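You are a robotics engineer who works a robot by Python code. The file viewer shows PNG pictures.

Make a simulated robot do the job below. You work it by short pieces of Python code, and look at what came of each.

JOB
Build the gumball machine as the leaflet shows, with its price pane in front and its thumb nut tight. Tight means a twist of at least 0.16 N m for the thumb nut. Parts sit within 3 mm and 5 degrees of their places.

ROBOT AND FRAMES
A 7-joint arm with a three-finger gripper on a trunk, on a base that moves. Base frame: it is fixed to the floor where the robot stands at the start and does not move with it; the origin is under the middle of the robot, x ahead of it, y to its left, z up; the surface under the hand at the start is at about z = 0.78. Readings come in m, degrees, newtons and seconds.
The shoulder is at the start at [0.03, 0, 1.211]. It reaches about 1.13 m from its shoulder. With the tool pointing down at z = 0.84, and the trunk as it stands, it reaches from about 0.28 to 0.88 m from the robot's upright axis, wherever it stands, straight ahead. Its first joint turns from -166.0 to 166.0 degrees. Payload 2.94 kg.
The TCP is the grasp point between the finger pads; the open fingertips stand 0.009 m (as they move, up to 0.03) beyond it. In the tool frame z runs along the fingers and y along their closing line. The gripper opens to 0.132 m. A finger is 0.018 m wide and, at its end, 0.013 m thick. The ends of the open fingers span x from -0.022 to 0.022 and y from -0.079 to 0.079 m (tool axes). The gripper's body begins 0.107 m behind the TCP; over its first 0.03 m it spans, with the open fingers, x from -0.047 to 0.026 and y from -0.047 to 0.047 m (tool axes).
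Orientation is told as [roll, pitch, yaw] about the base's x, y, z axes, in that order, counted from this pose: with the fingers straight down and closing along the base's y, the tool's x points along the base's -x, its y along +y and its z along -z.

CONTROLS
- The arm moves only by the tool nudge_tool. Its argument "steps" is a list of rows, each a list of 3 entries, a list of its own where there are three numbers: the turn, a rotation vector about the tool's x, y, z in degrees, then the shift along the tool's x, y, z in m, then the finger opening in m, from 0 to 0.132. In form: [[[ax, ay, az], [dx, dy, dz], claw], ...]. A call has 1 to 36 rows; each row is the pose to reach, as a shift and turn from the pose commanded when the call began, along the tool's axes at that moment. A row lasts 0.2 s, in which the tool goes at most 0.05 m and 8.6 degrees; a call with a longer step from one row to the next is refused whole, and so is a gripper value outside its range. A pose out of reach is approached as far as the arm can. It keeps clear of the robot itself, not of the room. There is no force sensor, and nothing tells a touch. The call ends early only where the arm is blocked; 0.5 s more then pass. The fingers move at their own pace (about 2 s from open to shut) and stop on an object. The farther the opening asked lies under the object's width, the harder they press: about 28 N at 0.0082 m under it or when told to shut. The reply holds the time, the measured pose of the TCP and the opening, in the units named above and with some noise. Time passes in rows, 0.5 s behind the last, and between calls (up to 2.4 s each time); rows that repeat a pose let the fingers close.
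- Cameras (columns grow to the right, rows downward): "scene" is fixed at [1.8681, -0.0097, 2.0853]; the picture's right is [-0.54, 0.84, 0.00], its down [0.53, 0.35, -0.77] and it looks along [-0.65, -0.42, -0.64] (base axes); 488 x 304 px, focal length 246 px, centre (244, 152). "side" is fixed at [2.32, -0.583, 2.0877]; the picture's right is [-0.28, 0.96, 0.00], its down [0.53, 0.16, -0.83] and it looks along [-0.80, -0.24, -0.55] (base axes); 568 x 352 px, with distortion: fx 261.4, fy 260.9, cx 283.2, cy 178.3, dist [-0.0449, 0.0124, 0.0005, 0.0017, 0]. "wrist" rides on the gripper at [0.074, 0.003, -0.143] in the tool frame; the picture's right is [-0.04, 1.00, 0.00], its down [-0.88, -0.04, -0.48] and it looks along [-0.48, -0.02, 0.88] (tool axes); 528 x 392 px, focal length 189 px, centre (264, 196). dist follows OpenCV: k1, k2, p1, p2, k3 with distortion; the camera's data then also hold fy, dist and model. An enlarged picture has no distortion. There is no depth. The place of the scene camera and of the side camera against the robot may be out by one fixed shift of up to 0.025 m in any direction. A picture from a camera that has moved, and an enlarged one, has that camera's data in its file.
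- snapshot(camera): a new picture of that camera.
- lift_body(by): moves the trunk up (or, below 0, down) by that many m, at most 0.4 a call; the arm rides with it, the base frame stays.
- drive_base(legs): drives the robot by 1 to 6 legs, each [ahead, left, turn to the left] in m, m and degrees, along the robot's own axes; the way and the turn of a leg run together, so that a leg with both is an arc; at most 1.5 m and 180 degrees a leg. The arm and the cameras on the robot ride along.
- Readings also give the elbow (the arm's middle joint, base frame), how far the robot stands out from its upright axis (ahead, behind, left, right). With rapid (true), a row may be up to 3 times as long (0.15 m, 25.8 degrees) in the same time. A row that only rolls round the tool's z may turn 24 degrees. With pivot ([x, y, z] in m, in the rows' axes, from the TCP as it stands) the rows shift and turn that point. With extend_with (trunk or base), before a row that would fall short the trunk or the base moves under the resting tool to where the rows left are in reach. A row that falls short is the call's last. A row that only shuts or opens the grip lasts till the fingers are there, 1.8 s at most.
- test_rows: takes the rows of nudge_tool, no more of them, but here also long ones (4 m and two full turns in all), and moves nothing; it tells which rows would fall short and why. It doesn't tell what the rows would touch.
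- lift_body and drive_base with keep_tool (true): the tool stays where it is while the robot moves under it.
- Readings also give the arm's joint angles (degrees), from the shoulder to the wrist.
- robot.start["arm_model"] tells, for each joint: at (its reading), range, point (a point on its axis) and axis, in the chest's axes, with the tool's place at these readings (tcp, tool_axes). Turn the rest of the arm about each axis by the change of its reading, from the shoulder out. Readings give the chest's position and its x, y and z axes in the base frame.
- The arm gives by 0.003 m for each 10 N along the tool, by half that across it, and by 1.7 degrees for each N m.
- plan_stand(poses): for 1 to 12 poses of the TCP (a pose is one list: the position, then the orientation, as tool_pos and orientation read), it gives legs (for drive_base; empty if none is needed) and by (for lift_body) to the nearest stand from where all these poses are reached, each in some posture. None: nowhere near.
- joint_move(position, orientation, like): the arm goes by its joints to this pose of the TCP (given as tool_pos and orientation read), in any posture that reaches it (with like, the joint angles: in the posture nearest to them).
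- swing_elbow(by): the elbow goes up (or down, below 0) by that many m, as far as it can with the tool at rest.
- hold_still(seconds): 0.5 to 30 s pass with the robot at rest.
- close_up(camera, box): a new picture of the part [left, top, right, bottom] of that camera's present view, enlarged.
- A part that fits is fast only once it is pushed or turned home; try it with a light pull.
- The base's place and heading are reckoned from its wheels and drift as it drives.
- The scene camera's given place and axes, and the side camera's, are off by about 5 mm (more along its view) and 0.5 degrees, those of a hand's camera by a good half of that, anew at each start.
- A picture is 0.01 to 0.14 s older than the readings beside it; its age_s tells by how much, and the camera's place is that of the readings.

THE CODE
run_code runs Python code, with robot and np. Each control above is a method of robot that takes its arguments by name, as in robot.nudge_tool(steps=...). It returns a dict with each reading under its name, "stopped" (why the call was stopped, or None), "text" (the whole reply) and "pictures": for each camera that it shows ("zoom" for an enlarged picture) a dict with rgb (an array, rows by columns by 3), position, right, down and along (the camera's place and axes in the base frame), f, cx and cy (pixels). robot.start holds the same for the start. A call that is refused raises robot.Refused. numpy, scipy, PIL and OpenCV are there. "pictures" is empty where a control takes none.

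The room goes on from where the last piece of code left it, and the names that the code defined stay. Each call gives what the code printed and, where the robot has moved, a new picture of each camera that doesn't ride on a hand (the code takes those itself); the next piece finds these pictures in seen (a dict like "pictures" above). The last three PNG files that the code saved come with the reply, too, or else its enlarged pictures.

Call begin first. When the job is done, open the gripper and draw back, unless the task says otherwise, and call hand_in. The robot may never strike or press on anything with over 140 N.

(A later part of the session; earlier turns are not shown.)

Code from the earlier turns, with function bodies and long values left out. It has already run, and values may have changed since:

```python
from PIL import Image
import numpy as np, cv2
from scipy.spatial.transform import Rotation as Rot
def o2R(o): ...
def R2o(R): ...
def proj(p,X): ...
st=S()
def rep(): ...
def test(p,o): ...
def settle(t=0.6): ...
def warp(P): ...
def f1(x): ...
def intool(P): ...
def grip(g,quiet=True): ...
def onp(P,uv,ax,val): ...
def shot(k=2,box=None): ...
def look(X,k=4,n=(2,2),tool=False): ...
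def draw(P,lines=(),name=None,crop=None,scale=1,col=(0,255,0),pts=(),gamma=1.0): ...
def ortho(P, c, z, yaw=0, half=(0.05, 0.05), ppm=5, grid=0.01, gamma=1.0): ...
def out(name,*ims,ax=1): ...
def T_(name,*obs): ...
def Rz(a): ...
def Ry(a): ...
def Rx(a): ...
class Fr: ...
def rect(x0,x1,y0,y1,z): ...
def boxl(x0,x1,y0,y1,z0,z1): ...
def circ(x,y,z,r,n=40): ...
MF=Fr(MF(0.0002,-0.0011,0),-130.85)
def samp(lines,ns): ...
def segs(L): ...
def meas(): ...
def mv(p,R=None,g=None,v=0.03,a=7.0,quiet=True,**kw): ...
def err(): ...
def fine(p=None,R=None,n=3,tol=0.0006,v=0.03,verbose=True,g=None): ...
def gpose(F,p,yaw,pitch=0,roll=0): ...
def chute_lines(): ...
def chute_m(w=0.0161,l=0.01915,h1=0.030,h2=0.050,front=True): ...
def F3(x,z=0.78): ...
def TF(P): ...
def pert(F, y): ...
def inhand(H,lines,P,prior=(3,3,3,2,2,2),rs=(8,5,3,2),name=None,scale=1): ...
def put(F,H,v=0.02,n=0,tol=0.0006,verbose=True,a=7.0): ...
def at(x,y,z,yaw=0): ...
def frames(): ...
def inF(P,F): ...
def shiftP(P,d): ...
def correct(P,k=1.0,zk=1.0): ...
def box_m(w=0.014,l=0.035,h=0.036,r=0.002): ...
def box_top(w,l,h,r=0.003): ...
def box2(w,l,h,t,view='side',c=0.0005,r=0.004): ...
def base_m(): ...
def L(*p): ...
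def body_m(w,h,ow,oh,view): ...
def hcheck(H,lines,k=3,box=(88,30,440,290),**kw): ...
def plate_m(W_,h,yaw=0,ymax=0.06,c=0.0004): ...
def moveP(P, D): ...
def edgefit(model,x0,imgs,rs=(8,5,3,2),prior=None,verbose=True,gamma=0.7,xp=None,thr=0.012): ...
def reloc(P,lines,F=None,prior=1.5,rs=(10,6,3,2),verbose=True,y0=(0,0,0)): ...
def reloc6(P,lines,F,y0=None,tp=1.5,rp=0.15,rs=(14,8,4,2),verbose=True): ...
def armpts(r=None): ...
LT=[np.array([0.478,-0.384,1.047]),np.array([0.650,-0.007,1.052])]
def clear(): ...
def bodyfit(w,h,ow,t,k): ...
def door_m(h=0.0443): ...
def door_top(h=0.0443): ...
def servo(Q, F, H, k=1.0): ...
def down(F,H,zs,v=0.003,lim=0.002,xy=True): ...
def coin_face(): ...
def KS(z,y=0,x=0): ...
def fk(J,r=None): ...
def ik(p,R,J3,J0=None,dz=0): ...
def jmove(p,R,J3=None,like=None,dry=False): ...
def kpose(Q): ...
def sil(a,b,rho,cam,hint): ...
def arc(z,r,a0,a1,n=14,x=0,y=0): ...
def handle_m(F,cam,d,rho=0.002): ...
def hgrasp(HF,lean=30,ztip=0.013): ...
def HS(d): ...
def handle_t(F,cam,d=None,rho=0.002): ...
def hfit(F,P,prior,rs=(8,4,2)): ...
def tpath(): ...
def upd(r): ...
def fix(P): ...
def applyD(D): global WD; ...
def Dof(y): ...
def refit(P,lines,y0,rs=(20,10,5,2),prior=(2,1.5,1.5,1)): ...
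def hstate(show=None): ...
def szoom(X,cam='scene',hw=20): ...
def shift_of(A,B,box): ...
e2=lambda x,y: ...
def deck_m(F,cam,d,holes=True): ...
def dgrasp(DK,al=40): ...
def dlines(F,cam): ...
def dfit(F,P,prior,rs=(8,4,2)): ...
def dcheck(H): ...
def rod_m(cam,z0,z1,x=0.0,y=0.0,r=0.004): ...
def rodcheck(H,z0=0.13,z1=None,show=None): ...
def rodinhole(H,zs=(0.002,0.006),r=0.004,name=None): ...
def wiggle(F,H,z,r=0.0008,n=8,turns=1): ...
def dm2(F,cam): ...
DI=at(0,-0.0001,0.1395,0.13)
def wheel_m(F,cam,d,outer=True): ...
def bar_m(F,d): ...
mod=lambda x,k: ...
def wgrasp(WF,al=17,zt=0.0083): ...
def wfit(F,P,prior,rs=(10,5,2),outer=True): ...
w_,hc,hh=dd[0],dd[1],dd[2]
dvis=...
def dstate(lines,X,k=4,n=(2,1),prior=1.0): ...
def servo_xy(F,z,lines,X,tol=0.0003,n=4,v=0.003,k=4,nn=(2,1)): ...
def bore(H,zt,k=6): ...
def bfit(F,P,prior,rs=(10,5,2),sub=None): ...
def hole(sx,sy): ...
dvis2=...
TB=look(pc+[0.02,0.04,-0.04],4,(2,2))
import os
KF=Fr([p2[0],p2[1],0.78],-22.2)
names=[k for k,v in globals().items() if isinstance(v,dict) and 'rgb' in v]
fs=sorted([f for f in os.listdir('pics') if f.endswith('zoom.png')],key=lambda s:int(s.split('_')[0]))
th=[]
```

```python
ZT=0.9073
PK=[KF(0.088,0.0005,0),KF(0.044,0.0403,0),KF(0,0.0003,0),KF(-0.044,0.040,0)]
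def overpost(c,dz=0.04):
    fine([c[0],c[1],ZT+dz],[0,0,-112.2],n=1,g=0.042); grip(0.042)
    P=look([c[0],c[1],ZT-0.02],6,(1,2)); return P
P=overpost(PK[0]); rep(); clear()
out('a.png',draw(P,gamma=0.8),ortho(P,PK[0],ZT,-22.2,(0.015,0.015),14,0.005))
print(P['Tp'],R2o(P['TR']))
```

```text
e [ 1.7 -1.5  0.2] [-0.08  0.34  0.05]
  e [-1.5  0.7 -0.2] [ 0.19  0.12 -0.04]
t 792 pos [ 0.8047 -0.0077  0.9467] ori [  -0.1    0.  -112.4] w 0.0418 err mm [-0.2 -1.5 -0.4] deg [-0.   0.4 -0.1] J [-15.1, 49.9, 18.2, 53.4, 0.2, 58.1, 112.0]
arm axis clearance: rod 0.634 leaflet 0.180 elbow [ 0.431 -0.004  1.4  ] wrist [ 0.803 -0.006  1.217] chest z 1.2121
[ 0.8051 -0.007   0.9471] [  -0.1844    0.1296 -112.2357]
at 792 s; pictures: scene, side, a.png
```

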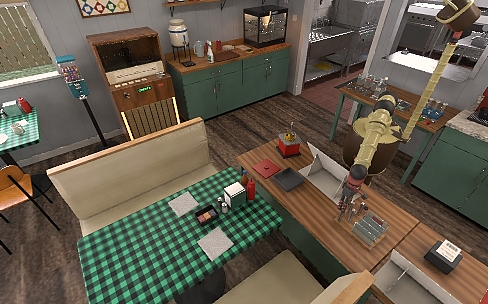

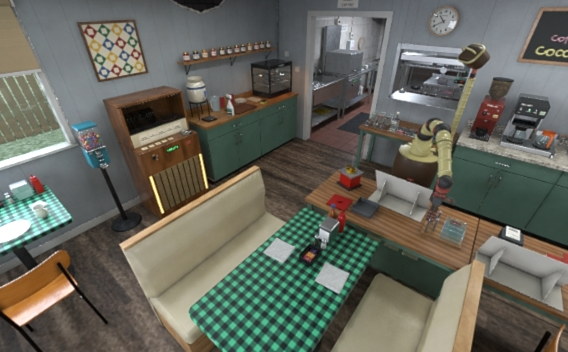

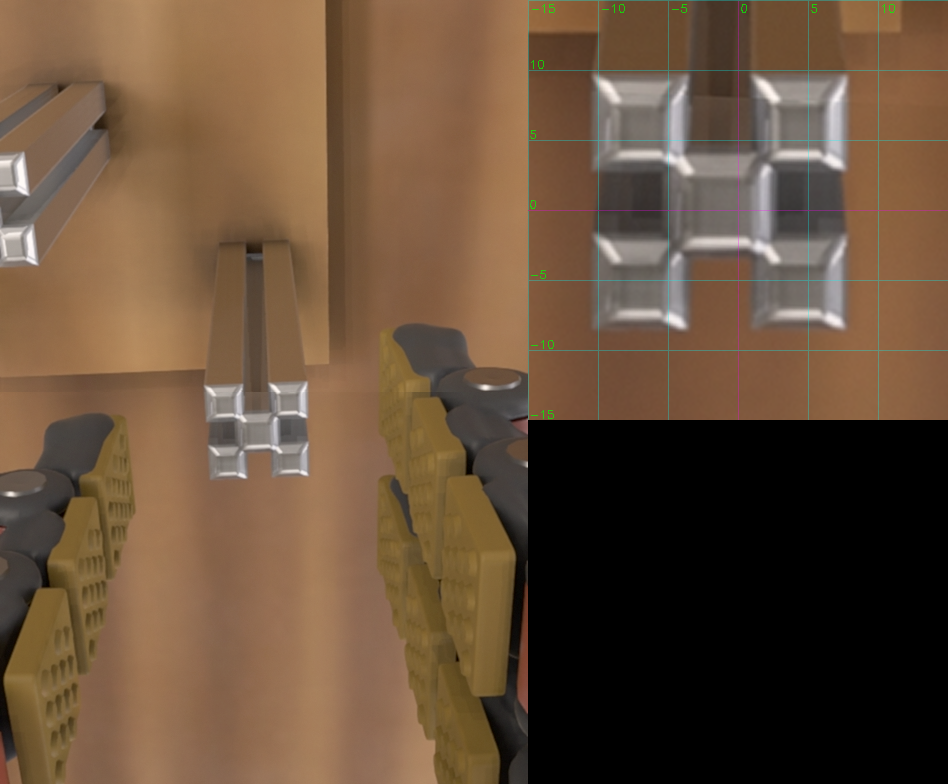

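```python
def post_m(Lp,a=0.009,g=0.0022,ch=0.0015,bottom=True):
    o=[L(x,a,-0.004,x,a,-Lp+0.003) for x in (-a,-g,g,a)]
    for s in (-1,1):
        o+=[L(s*0.003,a,-ch,s*0.0085,a,-ch),L(s*0.003,-a,-ch,s*0.0085,-a,-ch),L(s*a,0.003,-ch,s*a,0.0085,-ch),L(s*a,-0.003,-ch,s*a,-0.0085,-ch)]
        if bottom: o.append(L(s*0.003,a,-Lp,s*0.0085,a,-Lp))
    return o
F0=Fr([PK[0][0],PK[0][1],ZT],-22.2)*Fr([-0.0013,0.0006,0],0)
y=edgefit(lambda y,k:[pert(F0,[y[0]+k*y[6],y[1]+k*y[7],0,0,0,y[2]])(l) for l in post_m(y[3]/1000,y[4]/1000,y[5]/1000)],[0,0,0,110,9,2.2,0,0],[P,TB],rs=(8,5,3,2),prior=[2,2,2,10,1,1,1.5,1.5])
FP=pert(F0,[y[0],y[1],0,0,0,y[2]])
out('a.png',draw(P,[FP(l) for l in post_m(y[3]/1000,y[4]/1000,y[5]/1000)],crop=(150,200,350,520),scale=3,gamma=0.8),draw(P,crop=(150,200,350,520),scale=3,gamma=0.8))
```

```text
fit [ -0.09  -0.36  -0.42 111.66   9.05   2.07   1.56  -1.72] med px 0.54 inl 0.69 n 234
at 792 s; pictures: a.png
```

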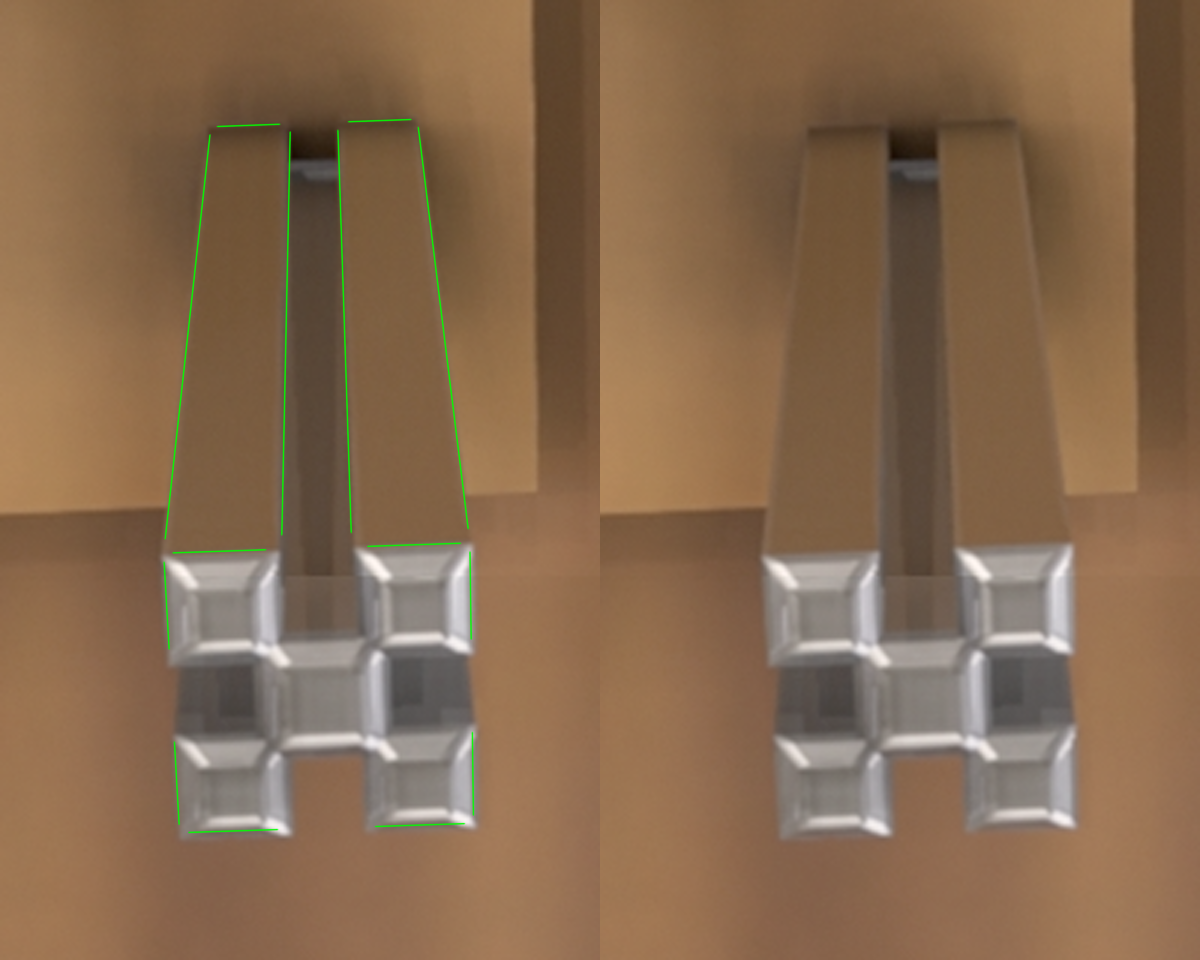

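```python
LP=0.1112; PL=post_m(LP,0.009,0.0021)
FP=Fr(FP.p,-22.3)
def postfit(P,F,prior=(2,2,0.01,0.3,0.3,1),rs=(8,5,3,2)):
    y=edgefit(lambda y,k:[pert(F,y)(l) for l in PL],np.zeros(6),[P],rs=rs,prior=prior); return pert(F,y)
p,R=gpose(FP,[0,0,-0.018],-90)
mv(p,R,v=0.012); fine(n=1)
Pg=look(FP(0,0,-0.035),6,(1,2)); F1=postfit(Pg,FP); Hh=TF(Pg).I()*F1; print(Hh.p*1000)
draw(Pg,[F1(l) for l in PL],'a.png',gamma=0.8)
```

```text
e [-1.   1.7 -1.2] [-0.09 -0.39  0.16]
  e [ 1.   0.1 -0.8] [0.04 0.41 0.06]
fit [ 0.61 -0.08  0.    0.14  0.03 -0.06] med px 0.46 inl 0.66 n 199
[ -0.6046  -0.3605 -18.8269]
at 796 s; pictures: scene, side, a.png
```

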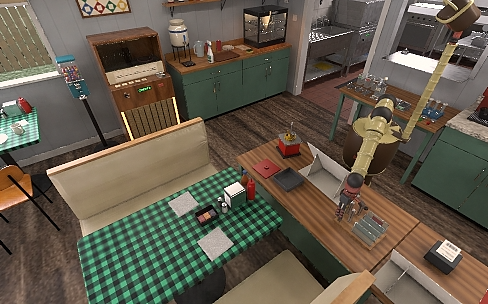

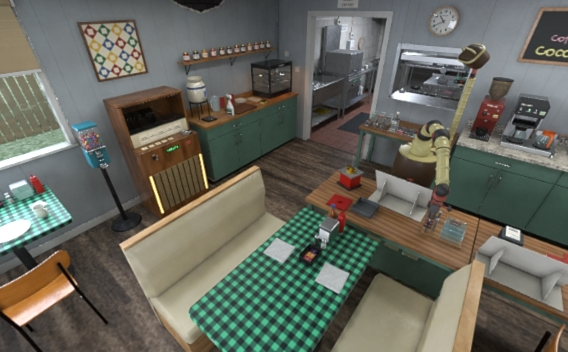

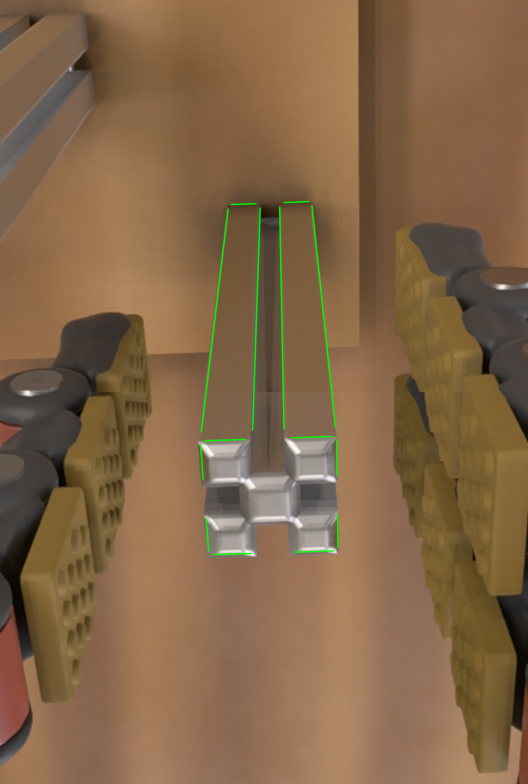

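```python
print(grip(0.022),grip(0.0))
Pc=look([0,0,0.017],6,(1,2),tool=True)
H=inhand(Hh,PL,Pc,prior=(1.5,1.5,0.3,1,1,1.5)); 
def showH(H,Lp=None):
    print('top',(H.p*1000).round(2),'bottom',(H(0,0,-LP)*1000).round(2),'xaxis',H.R[:,0].round(3))
showH(Hh); showH(H); print('world',TF(Pc)*H)
mv(st.tp+[0,0,0.03],v=0.006); settle(0.5); rep()
Pl=look([0,0,0.017],6,(1,2),tool=True)
H2=inhand(H,PL,Pl,prior=(1.5,1.5,0.3,1,1,1.5)); showH(H2)
out('a.png',draw(intool(Pc),[H(l) for l in PL],gamma=0.8),draw(intool(Pl),[H2(l) for l in PL],gamma=0.8))
draw(intool(Pl),name='b.png',crop=(170,130,370,330),scale=4,gamma=0.7);
```

```text
0.0221 0.0181
fit [-0.33 -0.07  0.1   0.17 -0.26  0.01] med px 0.78 inl 0.61 n 202
top [ -0.6   -0.36 -18.83] bottom [-0.12  0.34 92.37] xaxis [-0.002  1.    -0.006]
top [ -0.67  -0.69 -18.92] bottom [ 0.14  0.52 92.27] xaxis [-0.002  1.    -0.011]
world Fr([804.7  -7.5 908. ] mm, rpy [  0.42  -0.24 -22.52])
t 801 pos [ 0.8055 -0.0091  0.9197] ori [  -0.4    0.  -112.5] w 0.0181 err mm [ 0.8 -1.9 -0.6] deg [-0.   0.3  0.1] J [-15.1, 52.2, 18.5, 52.4, 0.1, 56.8, 112.2]
fit [-0.01  0.    0.07  0.09  0.04  0.01] med px 0.55 inl 0.68 n 202
top [ -0.67  -0.7  -18.99] bottom [ 0.32  0.43 92.2 ] xaxis [-0.002  1.    -0.01 ]
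at 801 s; pictures: scene, side, a.png, b.png
```

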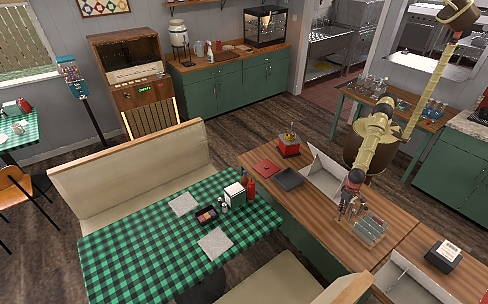

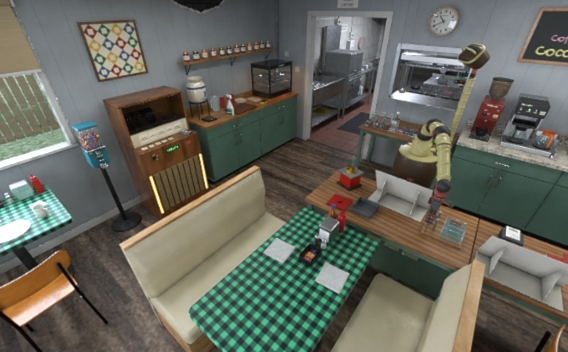

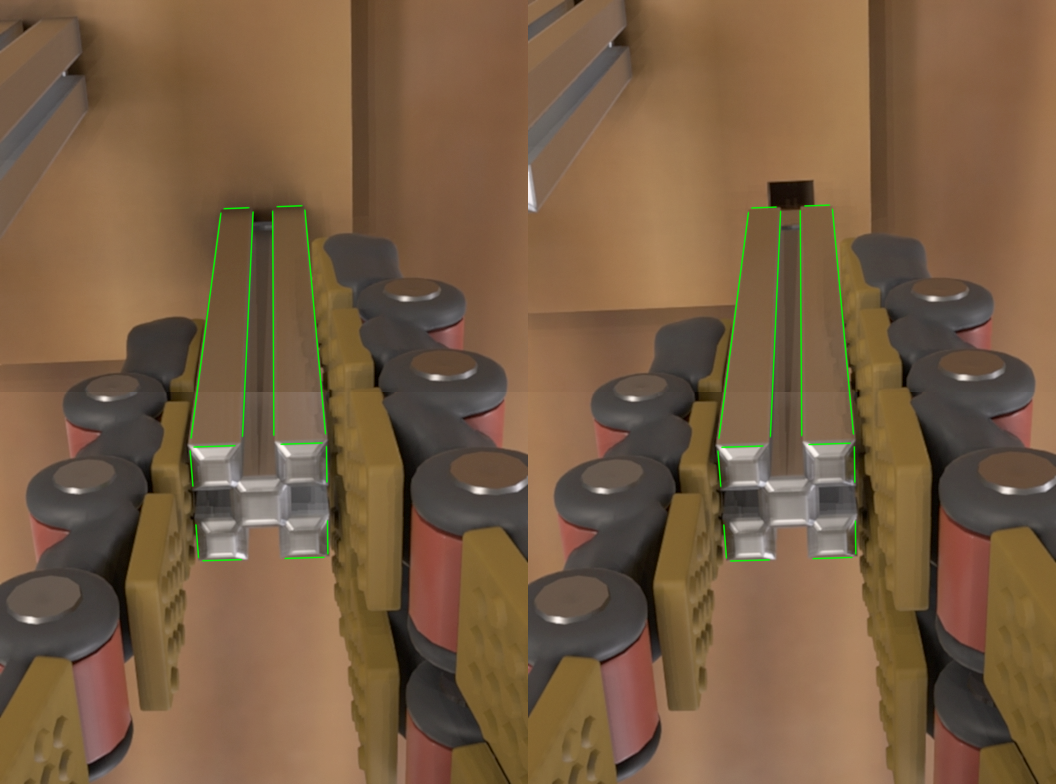

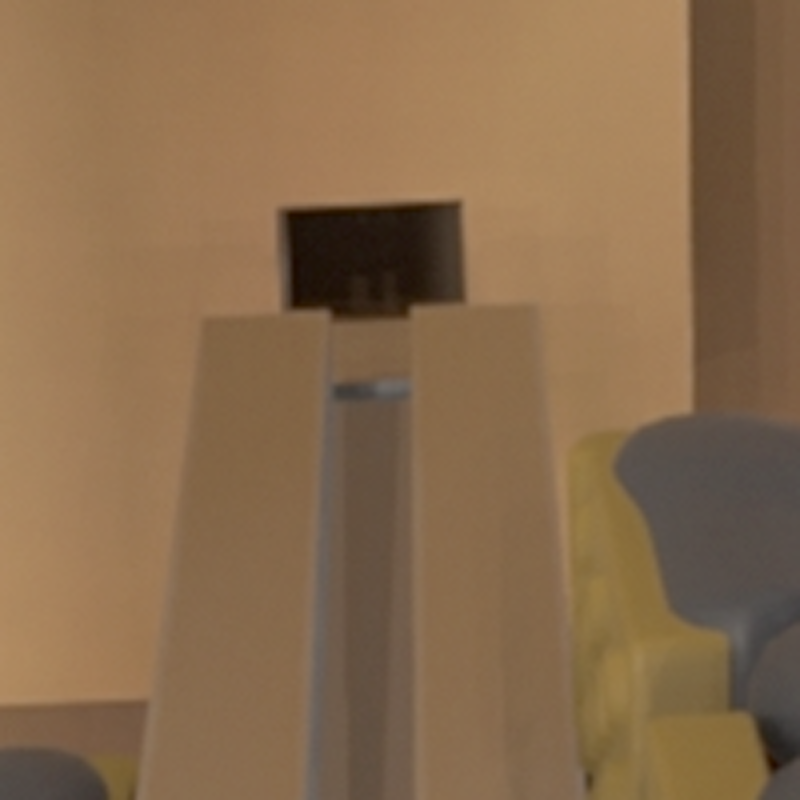

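```python
H=H2
Q=inF(intool(Pl),H)
for yy in (0.0048,0.005): print(onp(Q,(262.5,210),1,yy)*1000,onp(Q,(262.5,225.3),1,yy)*1000)
Qk=inF(Pl,FP); print([ (onp(Qk,(170+u/4,130+v/4),2,-LP)*1000).round(1) for u,v in ((279,209),(462,201))])
print(dvis,dvis2)
print(test(MF(0,0,0.43),[0,0,-130.85]))
```

```text
[  -0.2324    4.8    -122.8648] [  -0.1679    4.8    -111.3043]
[  -0.2208    5.     -122.1854] [  -0.1565    5.     -110.6558]
[array([  -4.6,    4.7, -111.2]), array([   6.5,    4.7, -111.2])]
[array([[ 0.2317, -0.5708,  0.9195],
       [ 0.3461, -0.6693,  0.9195]]), array([[ 0.2317, -0.5708,  0.9195],
       [ 0.2614, -0.5364,  0.9195]]), array([[ 0.3461, -0.6693,  0.9195],
       [ 0.3628, -0.65  ,  0.9195]]), array([[ 0.3446, -0.6491,  0.9195],
       [ 0.3379, -0.657 ,  0.9195]]), array([[ 0.3379, -0.657 ,  0.9195],
       [ 0.3457, -0.6637,  0.9195]]), array([[ 0.3457, -0.6637,  0.9195],
       [ 0.3525, -0.6559,  0.9195]]), array([[ 0.3525, -0.6559,  0.9195],
       [ 0.3446, -0.6491,  0.9195]]), array([[ 0.244 , -0.5626,  0.9195],
       [ 0.2373, -0.5704,  0.9195]]), array([[ 0.2373, -0.5704,  0.9195],
       [ 0.2451, -0.5772,  0.9195]]), array([[ 0.2451, -0.5772,  0.9195],
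       [ 0.2519, -0.5693,  0.9195]]), array([[ 0.2519, -0.5693,  0.9195],
       [ 0.244 , -0.5626,  0.9195]])] [array([[ 0.3302, -0.4564,  0.9195],
       [ 0.3647, -0.4861,  0.9195]]), array([[ 0.4446, -0.5549,  0.9195],
       [ 0.4101, -0.5252,  0.9195]]), array([[ 0.3302, -0.4564,  0.9195],
       [ 0.281 , -0.5136,  0.9195]]), array([[ 0.4446, -0.5549,  0.9195],
       [ 0.3954, -0.6121,  0.9195]]), array([[ 0.4312, -0.5486,  0.9195],
       [ 0.4245, -0.5564,  0.9195]]), array([[ 0.4245, -0.5564,  0.9195],
       [ 0.4323, -0.5632,  0.9195]]), array([[ 0.4323, -0.5632,  0.9195],
       [ 0.439 , -0.5553,  0.9195]]), array([[ 0.439 , -0.5553,  0.9195],
       [ 0.4312, -0.5486,  0.9195]]), array([[ 0.3306, -0.462 ,  0.9195],
       [ 0.3239, -0.4698,  0.9195]]), array([[ 0.3239, -0.4698,  0.9195],
       [ 0.3317, -0.4766,  0.9195]]), array([[ 0.3317, -0.4766,  0.9195],
       [ 0.3385, -0.4687,  0.9195]]), array([[ 0.3385, -0.4687,  0.9195],
       [ 0.3306, -0.462 ,  0.9195]])]
every row is in reach
at 801 s; pictures: scene, side
```

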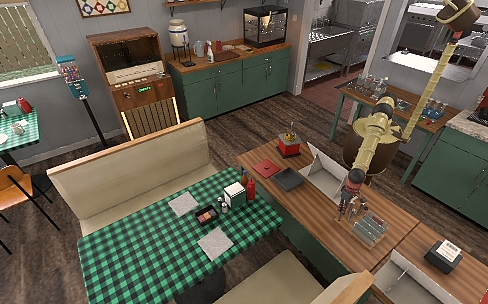

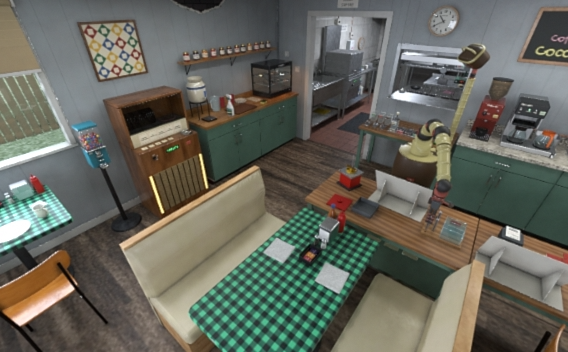

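```python
def hitbox(o,X,F,lo,hi):
    a=F.inv(o); b=F.inv(X); d=b-a; d[np.abs(d)<1e-9]=1e-9
    t0=(np.array(lo)-a)/d; t1=(np.array(hi)-a)/d
    tn=np.minimum(t0,t1).max(-1); tf=np.maximum(t0,t1).min(-1)
    return (tn<tf)&(tn<0.985)&(tf>0)
def fingerboxes(T,w):
    return [(T,[-.012,-w/2-.019,-.11],[.012,-w/2,.032]),(T,[-.025,w/2,-.11],[.025,w/2+.019,.032]),(T,[-.014,-w/2-.032,-.11],[.014,-w/2,.008]),(T,[-.027,w/2,-.11],[.027,w/2+.032,.008]),(T,[-.014,-.07,-.11],[.014,-w/2,-.035]),(T,[-.027,w/2,-.11],[.027,.07,-.035])]
STAT=[(MF,[-.064,-.011,.14],[.064,.011,.183]),(MF,[-.044,-.044,.14],[.044,.044,.165]),(MF,[-.005,-.005,.14],[.005,.005,.297])]
def visible(P,lines,boxes,step=0.002,margin=6):
    o=np.array(P['position']); hh_,ww_=np.asarray(P['rgb']).shape[:2]; res=[]
    for l in lines:
        a,b=l[0],l[-1]; n=max(2,int(np.linalg.norm(b-a)/step)+1); X=a+(b-a)*np.linspace(0,1,n)[:,None]
        uv=proj(P,X); ok=(uv[:,0]>margin)&(uv[:,0]<ww_-margin)&(uv[:,1]>margin)&(uv[:,1]<hh_-margin)
        for F,lo,hi in boxes: ok&=~hitbox(o,X,F,lo,hi)
        i=0
        while i<n:
            if ok[i]:
                j=i
                while j+1<n and ok[j+1]: j+=1
                if j>i: res.append(np.array([X[i],X[j]]))
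                i=j+1
            else: i+=1
    return res
POSTS=[]
def decklines():
    o=segs(rect(-w_,w_,-w_,w_,0))
    for sx in (-1,1):
        for sy in (-1,1):
            if (sx,sy) not in POSTS: o+=hole(sx,sy)
    return [DI(l) for l in o]
def postboxes(): return [(DI*Fr([sx*hc,sy*hc,0],0),[-.0105,-.0105,0.0],[.0105,.0105,LP+.001]) for sx,sy in POSTS]
def pstate(F,k=6,n=(1,1),name=None,rs=(8,4,2)):
    P=look(F(0,0.008,-LP),k,n); T=TF(P)
    ln=visible(P,decklines(),fingerboxes(T,st.w)+STAT+postboxes()+[(T*H,[-.0105,-.0105,-LP],[.0105,.0105,0])])
    Q=reloc(P,ln,rs=rs,prior=1.5,verbose=False); G=F.I()*TF(Q)*H; b=G(0,0,-LP-0.012)+[0,0,LP+0.012]
    print('inl %.2f'%st.q,'tip err(post frame)',(b*1000).round(2),'rot',Rot.from_matrix(G.R).as_rotvec(degrees=True).round(2),'reloc',((Q['Tp']-P['Tp'])@F.R*1000).round(1))
    if name: draw(Q,ln+[((TF(Q)*H)(l),(255,255,0)) for l in PL],name,gamma=0.8,scale=2 if n==(1,1) else 1)
    return Q,b
def postF(sx,sy,yaw): return DI*Fr([sx*hc,sy*hc,LP],yaw)
def transit(p,R,z=1.21):
    if not mv([st.tp[0],st.tp[1],z],v=0.04): return False
    return mv([p[0],p[1],z],R,v=0.045)
F=postF(-1,1,180); T=F*Fr([0,0,0.035],0)*H.I()
print(R2o(T.R),T.p)
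transit(T.p,T.R); rep(); clear()
put(F*Fr([0,0,0.035],0),H,v=0.025,n=1); rep(); clear()
Q,b=pstate(F,4,(2,2),'a.png',rs=(10,6,3,2))
```

```text
[ -0.5848  -0.5125 -40.6158] [ 0.4317 -0.5551  1.0467]
t 808 pos [ 0.428  -0.5585  1.2099] ori [ -0.5  -0.4 -41.1] w 0.0181 err mm [-3.  -3.1 -1.1] deg [-0.  -0.  -0.2] J [38.8, 23.9, 15.4, 67.8, -0.3, 72.1, -12.9]
arm axis clearance: rod 0.348 leaflet 0.405 elbow [ 0.189 -0.223  1.564] wrist [ 0.427 -0.553  1.481] chest z 1.2123
  e [ 1.1 -2.   1.2] [ 0.19  0.04 -0.36]
  e [ 0.5 -0.3 -0.3] [0.26 0.03 0.12]
t 811 pos [ 0.4317 -0.5549  1.0467] ori [ -0.4  -0.3 -40.5] w 0.0181 err mm [ 1.8 -1.4  0.2] deg [0.3 0.  0. ] J [38.5, 28.6, 23.4, 72.8, -0.3, 54.6, -12.9]
arm axis clearance: rod 0.196 leaflet 0.265 elbow [ 0.216 -0.258  1.52 ] wrist [ 0.43  -0.55   1.317] chest z 1.2183
inl 0.94 tip err(post frame) [ 0.57 -0.15 35.96] rot [ 0.19 -0.18  0.12] reloc [0.2 0.1 1.3]
at 811 s; pictures: scene, side, a.png
```

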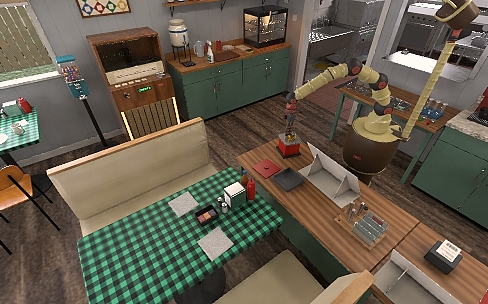

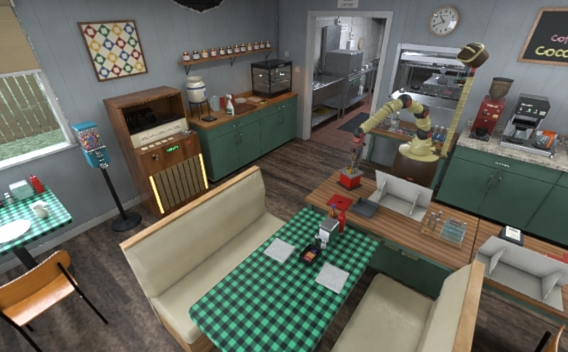

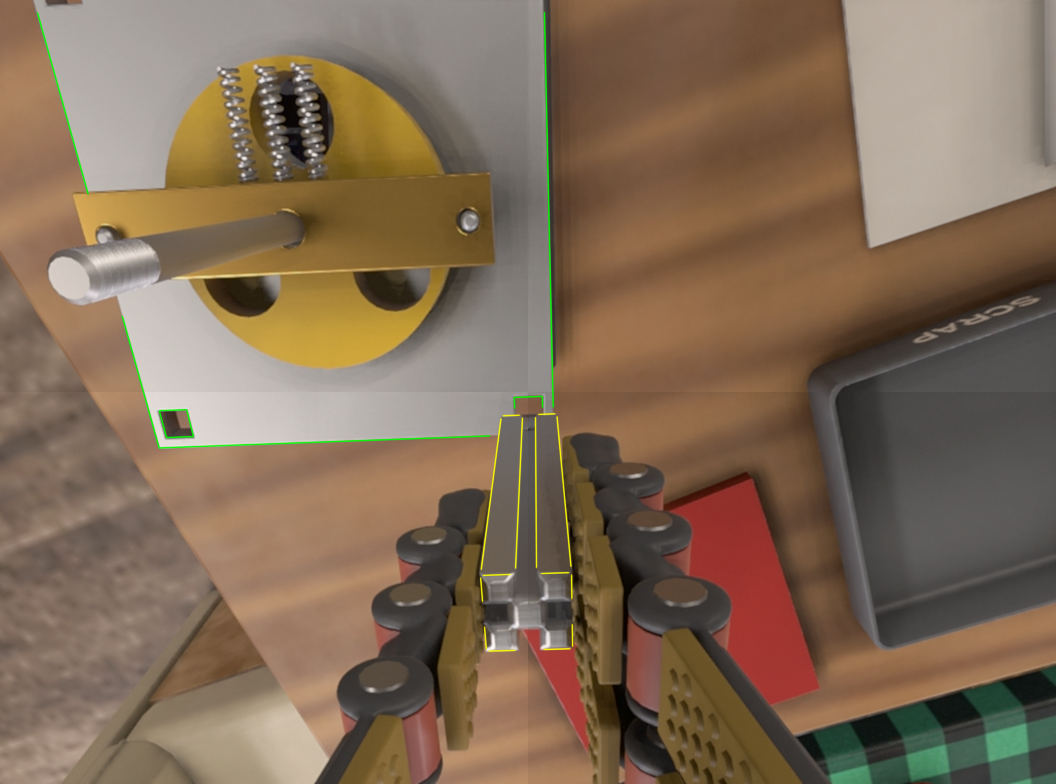

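```python
def pservo(F,z,tol=0.00035,n=4,name='a.png'):
    for i in range(n):
        put(F*Fr([0,0,z],0),H,v=0.005); Q,b=pstate(F,4,(2,1),name)
        if st.q<0.5: print('bad fit'); return Q,False
        if np.hypot(b[0],b[1])<tol: return Q,True
        e=F.R@(b-[0,0,z]); st.off=st.off-0.7*e
    return Q,False
st.off=st.off-0.7*(F.R@(b-[0,0,0.035]))
Q,ok=pservo(F,0.0175); print(ok)
P6=look(F(0,0.008,-LP),6,(1,1)); draw(P6,name='b.png',crop=(164,116,364,276),scale=5,gamma=0.8);
```

```text
inl 0.93 tip err(post frame) [-0.73  0.23 18.08] rot [ 0.27 -0.1   0.12] reloc [ 1.1 -0.5  1.4]
inl 0.93 tip err(post frame) [ 0.44  0.42 17.99] rot [ 0.21 -0.14  0.14] reloc [ 1. -0.  1.]
inl 0.92 tip err(post frame) [ 0.33  0.33 17.98] rot [ 0.21 -0.15  0.15] reloc [ 0.9 -0.2  1. ]
inl 0.93 tip err(post frame) [ 0.42  0.79 17.8 ] rot [ 0.21 -0.15  0.15] reloc [ 1.  -0.2  1.1]
False
at 814 s; pictures: scene, side, a.png, b.png
```

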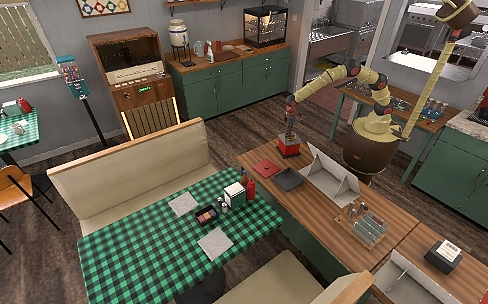

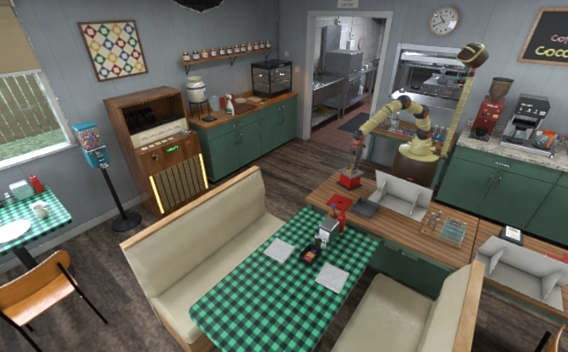

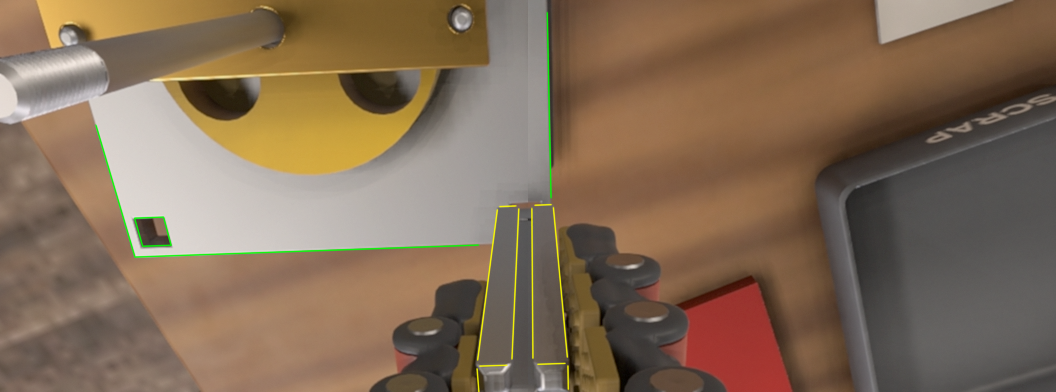

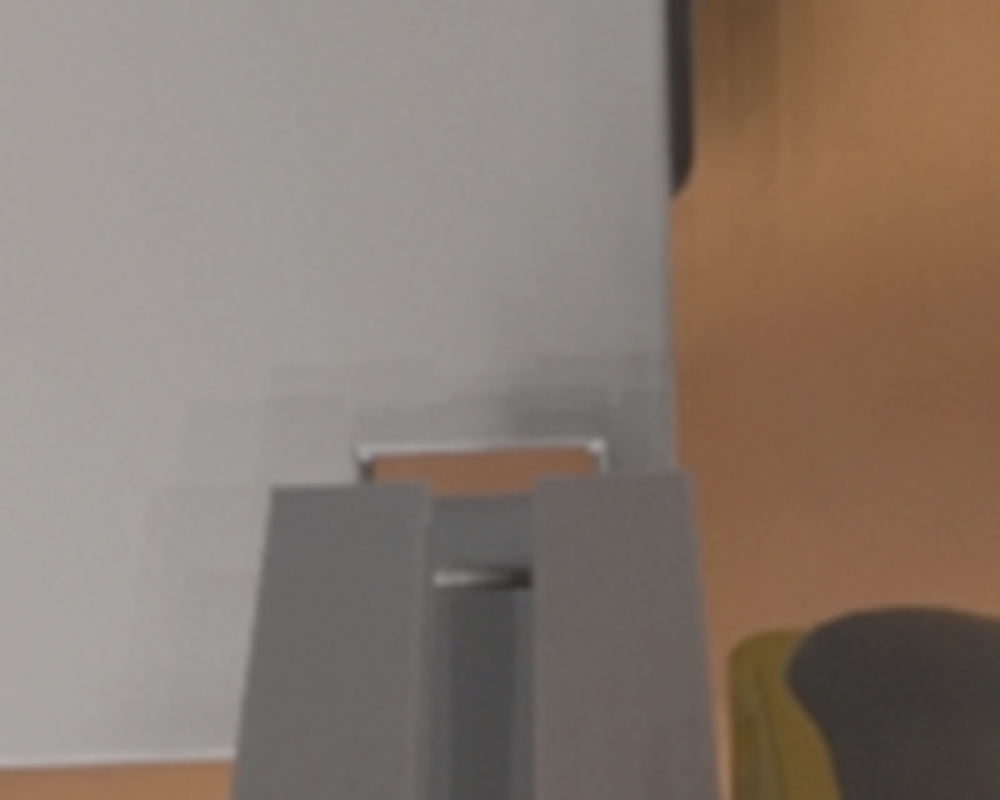

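```python
def pdown(F,zs,lim=0.0018,name='a.png',corr=0.5):
    for z in zs:
        put(F*Fr([0,0,z],0),H,v=0.003); Q,b=pstate(F,4,(2,1),name); e=(st.pos-st.tp)@F.R
        print('   z %.4f lag vis %.1f read %.1f'%(z,(b[2]-z)*1000,e[2]*1000))
        if (b[2]-z+e[2])/2>lim: return False
        if st.q>0.5: st.off=st.off-corr*(F.R@(b*[1,1,0]))
    return True
ok=pdown(F,[0.015,0.013,0.011,0.009,0.006]); print(ok)
P6=look(F(0,0.008,-LP),6,(1,1)); draw(P6,name='b.png',crop=(164,116,364,276),scale=5,gamma=0.8);
```

```text
inl 0.93 tip err(post frame) [ 0.14  0.14 14.92] rot [ 0.29 -0.22  0.14] reloc [ 0.7 -0.   1.1]
   z 0.0150 lag vis -0.1 read -1.5
inl 0.92 tip err(post frame) [ 0.11  0.34 13.34] rot [ 0.13 -0.17  0.17] reloc [1.3 0.7 1.1]
   z 0.0130 lag vis 0.3 read -1.7
inl 0.92 tip err(post frame) [-0.42 -0.35 10.76] rot [-0.05 -0.2   0.11] reloc [ 0.8 -0.4  1.5]
   z 0.0110 lag vis -0.2 read -1.4
inl 0.93 tip err(post frame) [-0.29 -0.2  10.67] rot [ 0.09 -0.13  0.16] reloc [ 0.8 -0.5  1.2]
   z 0.0090 lag vis 1.7 read 0.5
inl 0.93 tip err(post frame) [ 0.23 -0.19  5.92] rot [-0.15 -0.06  0.06] reloc [0.7 1.  1.1]
   z 0.0060 lag vis -0.1 read -1.7
True
at 817 s; pictures: scene, side, a.png, b.png
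```

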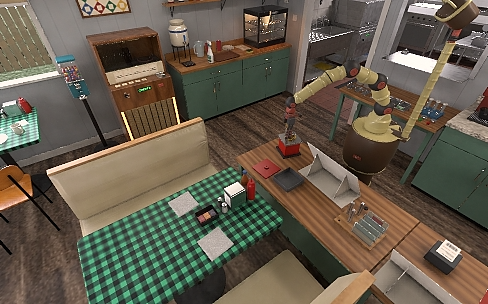

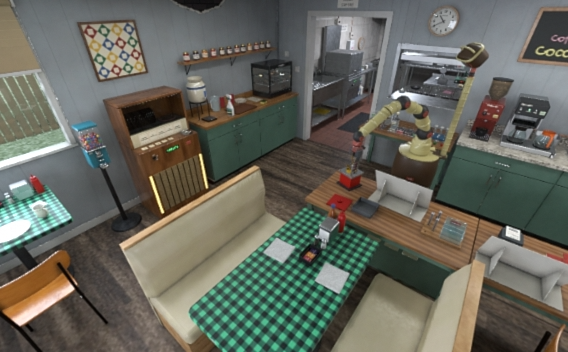

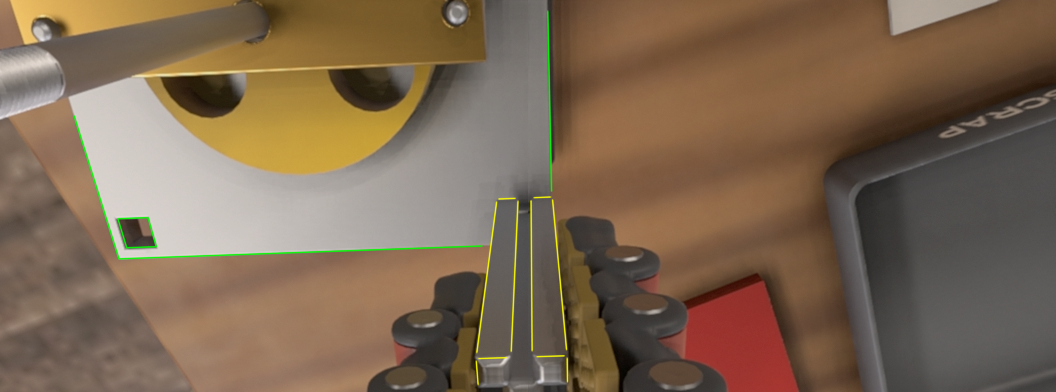

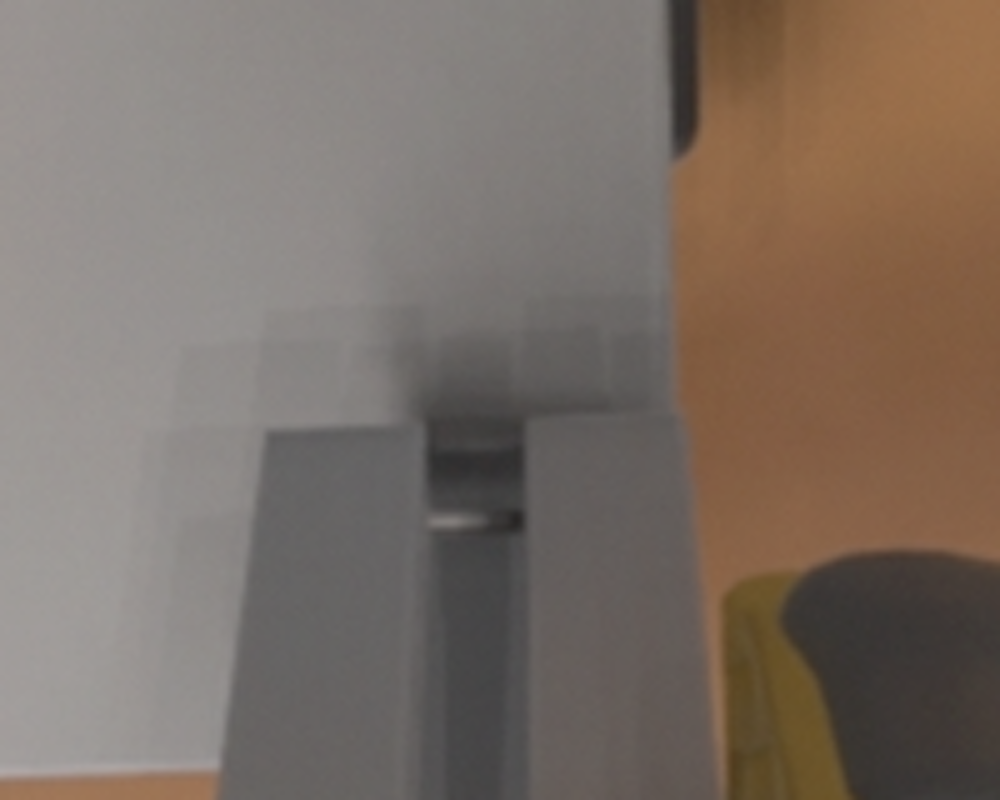

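```python
ok=pdown(F,[0.003,0.001,-0.001,-0.003,-0.005],lim=0.0025); print(ok)
Pl2=look([0,0,0.017],6,(1,2),tool=True); H3=inhand(H,PL,Pl2,prior=(1.5,1.5,1.5,1,1,1.5)); showH(H); showH(H3)
draw(Pl2,name='b.png',gamma=0.8);
```

```text
inl 0.92 tip err(post frame) [ 0.27 -0.21  2.92] rot [-0.07 -0.07  0.08] reloc [ 0.8 -0.7  1.6]
   z 0.0030 lag vis -0.1 read -1.9
inl 0.89 tip err(post frame) [ 0.16 -0.16  0.65] rot [ 0.08 -0.11  0.1 ] reloc [0.8 0.2 1.8]
   z 0.0010 lag vis -0.3 read -1.7
inl 0.91 tip err(post frame) [-0.22 -0.11 -0.65] rot [-0.05 -0.16  0.15] reloc [ 0.7 -0.7  1.4]
   z -0.0010 lag vis 0.3 read -1.9
inl 0.91 tip err(post frame) [-0.24 -0.17 -0.91] rot [-0.06 -0.15  0.1 ] reloc [ 0.6 -0.7  1.2]
   z -0.0030 lag vis 2.1 read -0.1
inl 0.91 tip err(post frame) [-0.27 -0.19 -1.11] rot [ 0.02 -0.11  0.09] reloc [ 0.6 -0.7  1.1]
   z -0.0050 lag vis 3.9 read 1.9
False
fit [ 0.15  1.28  1.77 -0.51  0.03  0.02] med px 0.45 inl 0.75 n 203
top [ -0.67  -0.7  -18.99] bottom [ 0.32  0.43 92.2 ] xaxis [-0.002  1.    -0.01 ]
top [  0.59  -0.57 -20.78] bottom [ 0.61  0.51 90.42] xaxis [-0.002  1.    -0.01 ]
at 820 s; pictures: scene, side, a.png, b.png
```

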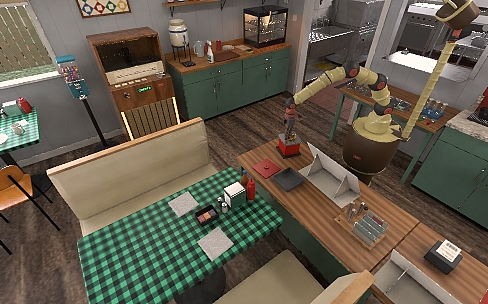

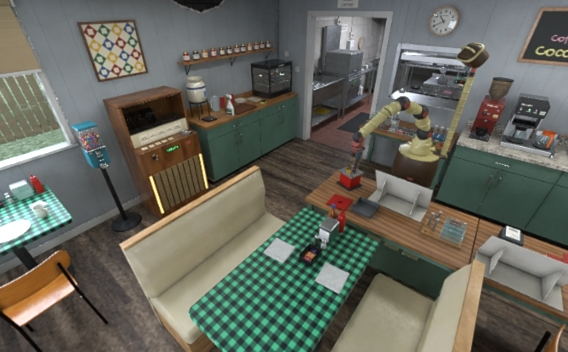

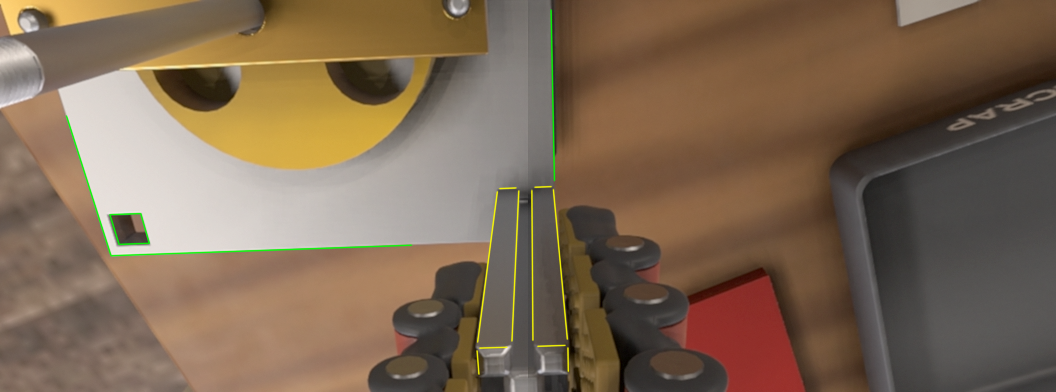

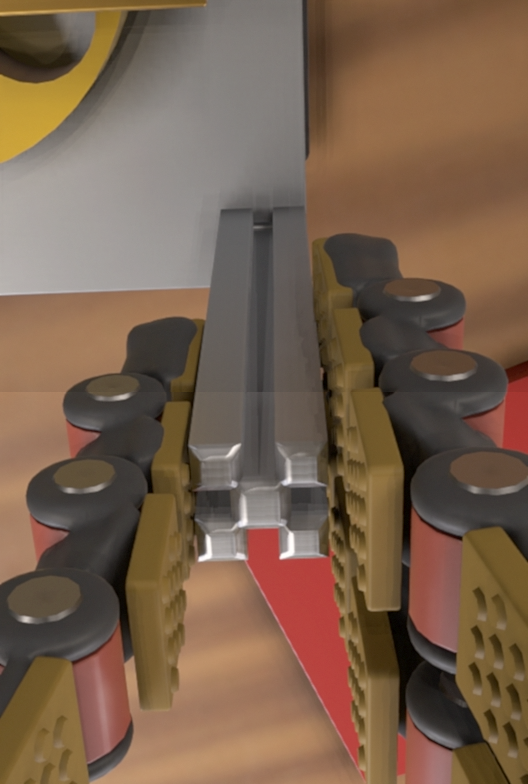

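```python
def prelease(F,sxy):
    put(F*Fr([0,0,-0.0015],0),H,v=0.003); grip(0.026); grip(0.042)
    mv(st.tp+[0,0,0.062],v=0.015); POSTS.append(sxy); settle(0.5)
    P=look(F(0,0,-0.06),4,(2,2)); T=TF(P)
    ln=visible(P,decklines(),fingerboxes(T,st.w)+STAT+postboxes()); Q=reloc(P,ln,rs=(8,4,2))
    G=postfit(Q,F*Fr([0,0,-LP],0)*Fr([0,0,LP],0),prior=(1.5,1.5,1,1,1,1.5)); K=F.I()*G
    print('top',(K.p*1000).round(1),'base',((K(0,0,-LP)+[0,0,LP])*1000).round(1))
    draw(Q,ln+[(G(l),(255,255,0)) for l in PL],'a.png',gamma=0.8); return Q
Q=prelease(F,(-1,1))
```

```text
fit [1.33 0.54 1.95] med px 0.21 inl 0.96 n 140
fit [ 0.05  0.09 -0.06  0.11 -0.03  0.05] med px 0.25 inl 0.88 n 90
top [ 0.   0.1 -0.1] base [ 0.1  0.3 -0.1]
at 826 s; pictures: scene, side, a.png
```

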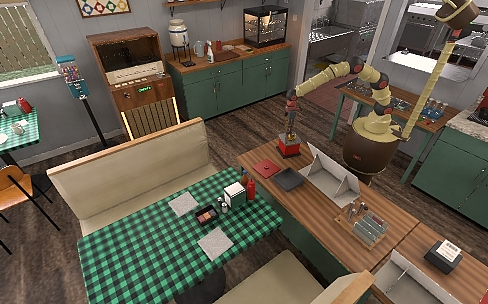

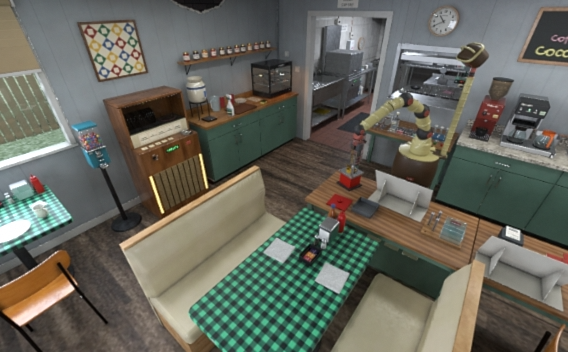

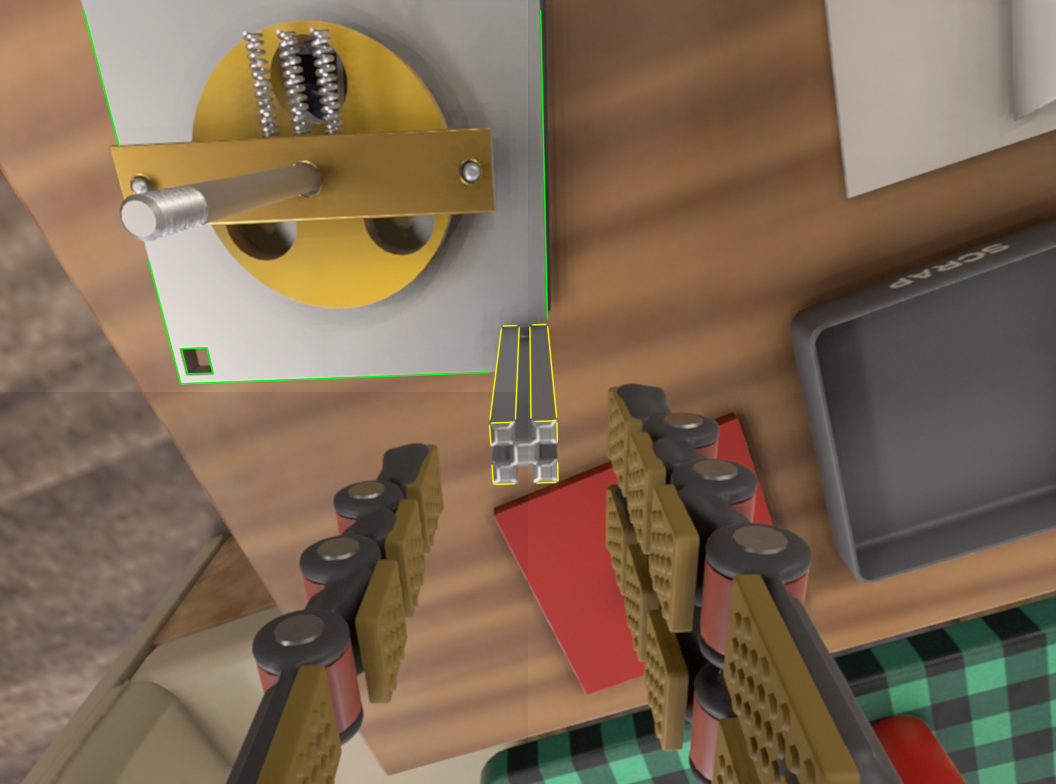

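```python
OFFK=None
def pick(c):
    global H,Pl
    st.off=np.zeros(3); st.roff=np.zeros(3)
    if not transit(c,o2R([0,0,-112.2]),1.17): return False
    mv([c[0],c[1],ZT+0.04],v=0.035); fine(n=1,verbose=False)
    P=look([c[0],c[1],ZT-0.02],6,(1,2))
    G=postfit(P,Fr([c[0],c[1],ZT],-22.3),rs=(14,8,5,3,2)); a=draw(P,[G(l) for l in PL],gamma=0.8)
    if st.q<0.5: out('a.png',a); print('poor fit'); return False
    G=Fr(G.p,G.R); p,R=gpose(Fr(G.p,-22.3),[0,0,-0.018],-90)
    mv(p,R,v=0.012); fine(n=1,verbose=False)
    for i in range(3):
        Pg=look(G(0,0,-0.035),6,(1,2)); G=postfit(Pg,G); Hh=TF(Pg).I()*G; showH(Hh)
        if np.abs(Hh.p[:2]).max()<0.0009 or i==2: break
        mv(st.tp+0.7*st.tR@(Hh.p*[1,1,0])); settle(0.5)
    if st.q<0.5: out('a.png',a,draw(Pg,[G(l) for l in PL],gamma=0.8)); print('poor fit'); return False
    print(grip(0.022),grip(0.0))
    mv(st.tp+[0,0,0.03],v=0.006); settle(0.5)
    Pl=look([0,0,0.017],6,(1,2),tool=True)
    H=inhand(Hh,PL,Pl,prior=(1.5,1.5,0.3,1,1,1.5)); showH(H)
    out('a.png',a,draw(intool(Pl),[H(l) for l in PL],gamma=0.8)); return st.q>0.5
ok=pick(PK[1]); print(ok); rep()
```

```text
fit [-1.37  0.03 -0.    0.02  0.   -0.13] med px 0.52 inl 0.75 n 128
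fit [ 0.64 -0.35  0.    0.14  0.08  0.21] med px 0.40 inl 0.72 n 198
top [ -1.34   0.88 -18.29] bottom [-1.42  0.43 92.91] xaxis [-0.003  1.     0.004]
fit [-0.01  0.02  0.   -0.01 -0.01  0.11] med px 0.42 inl 0.80 n 198
top [ -0.75   0.98 -18.34] bottom [-0.84  0.54 92.85] xaxis [-0.001  1.     0.004]
fit [-0.48 -0.41  0.    0.03  0.03 -0.11] med px 0.40 inl 0.76 n 196
top [ -0.44   0.99 -17.06] bottom [-0.43  0.53 94.14] xaxis [-0.003  1.     0.004]
0.0225 0.0178
fit [-1.2  -0.21  0.06  0.31 -0.47  0.33] med px 0.56 inl 0.74 n 198
top [ -0.64  -0.21 -17.13] bottom [-0.04  0.24 94.07] xaxis [ 0.003  1.    -0.004]
True
t 846 pos [0.7795 0.0463 0.9206] ori [   0.    0. -112.] w 0.0178 err mm [ 0.5 -0.9  0.1] deg [-0.1  0.2  0.3] J [-19.3, 47.4, 22.1, 57.4, 0.1, 52.6, 116.0]
at 846 s; pictures: scene, side, a.png
```

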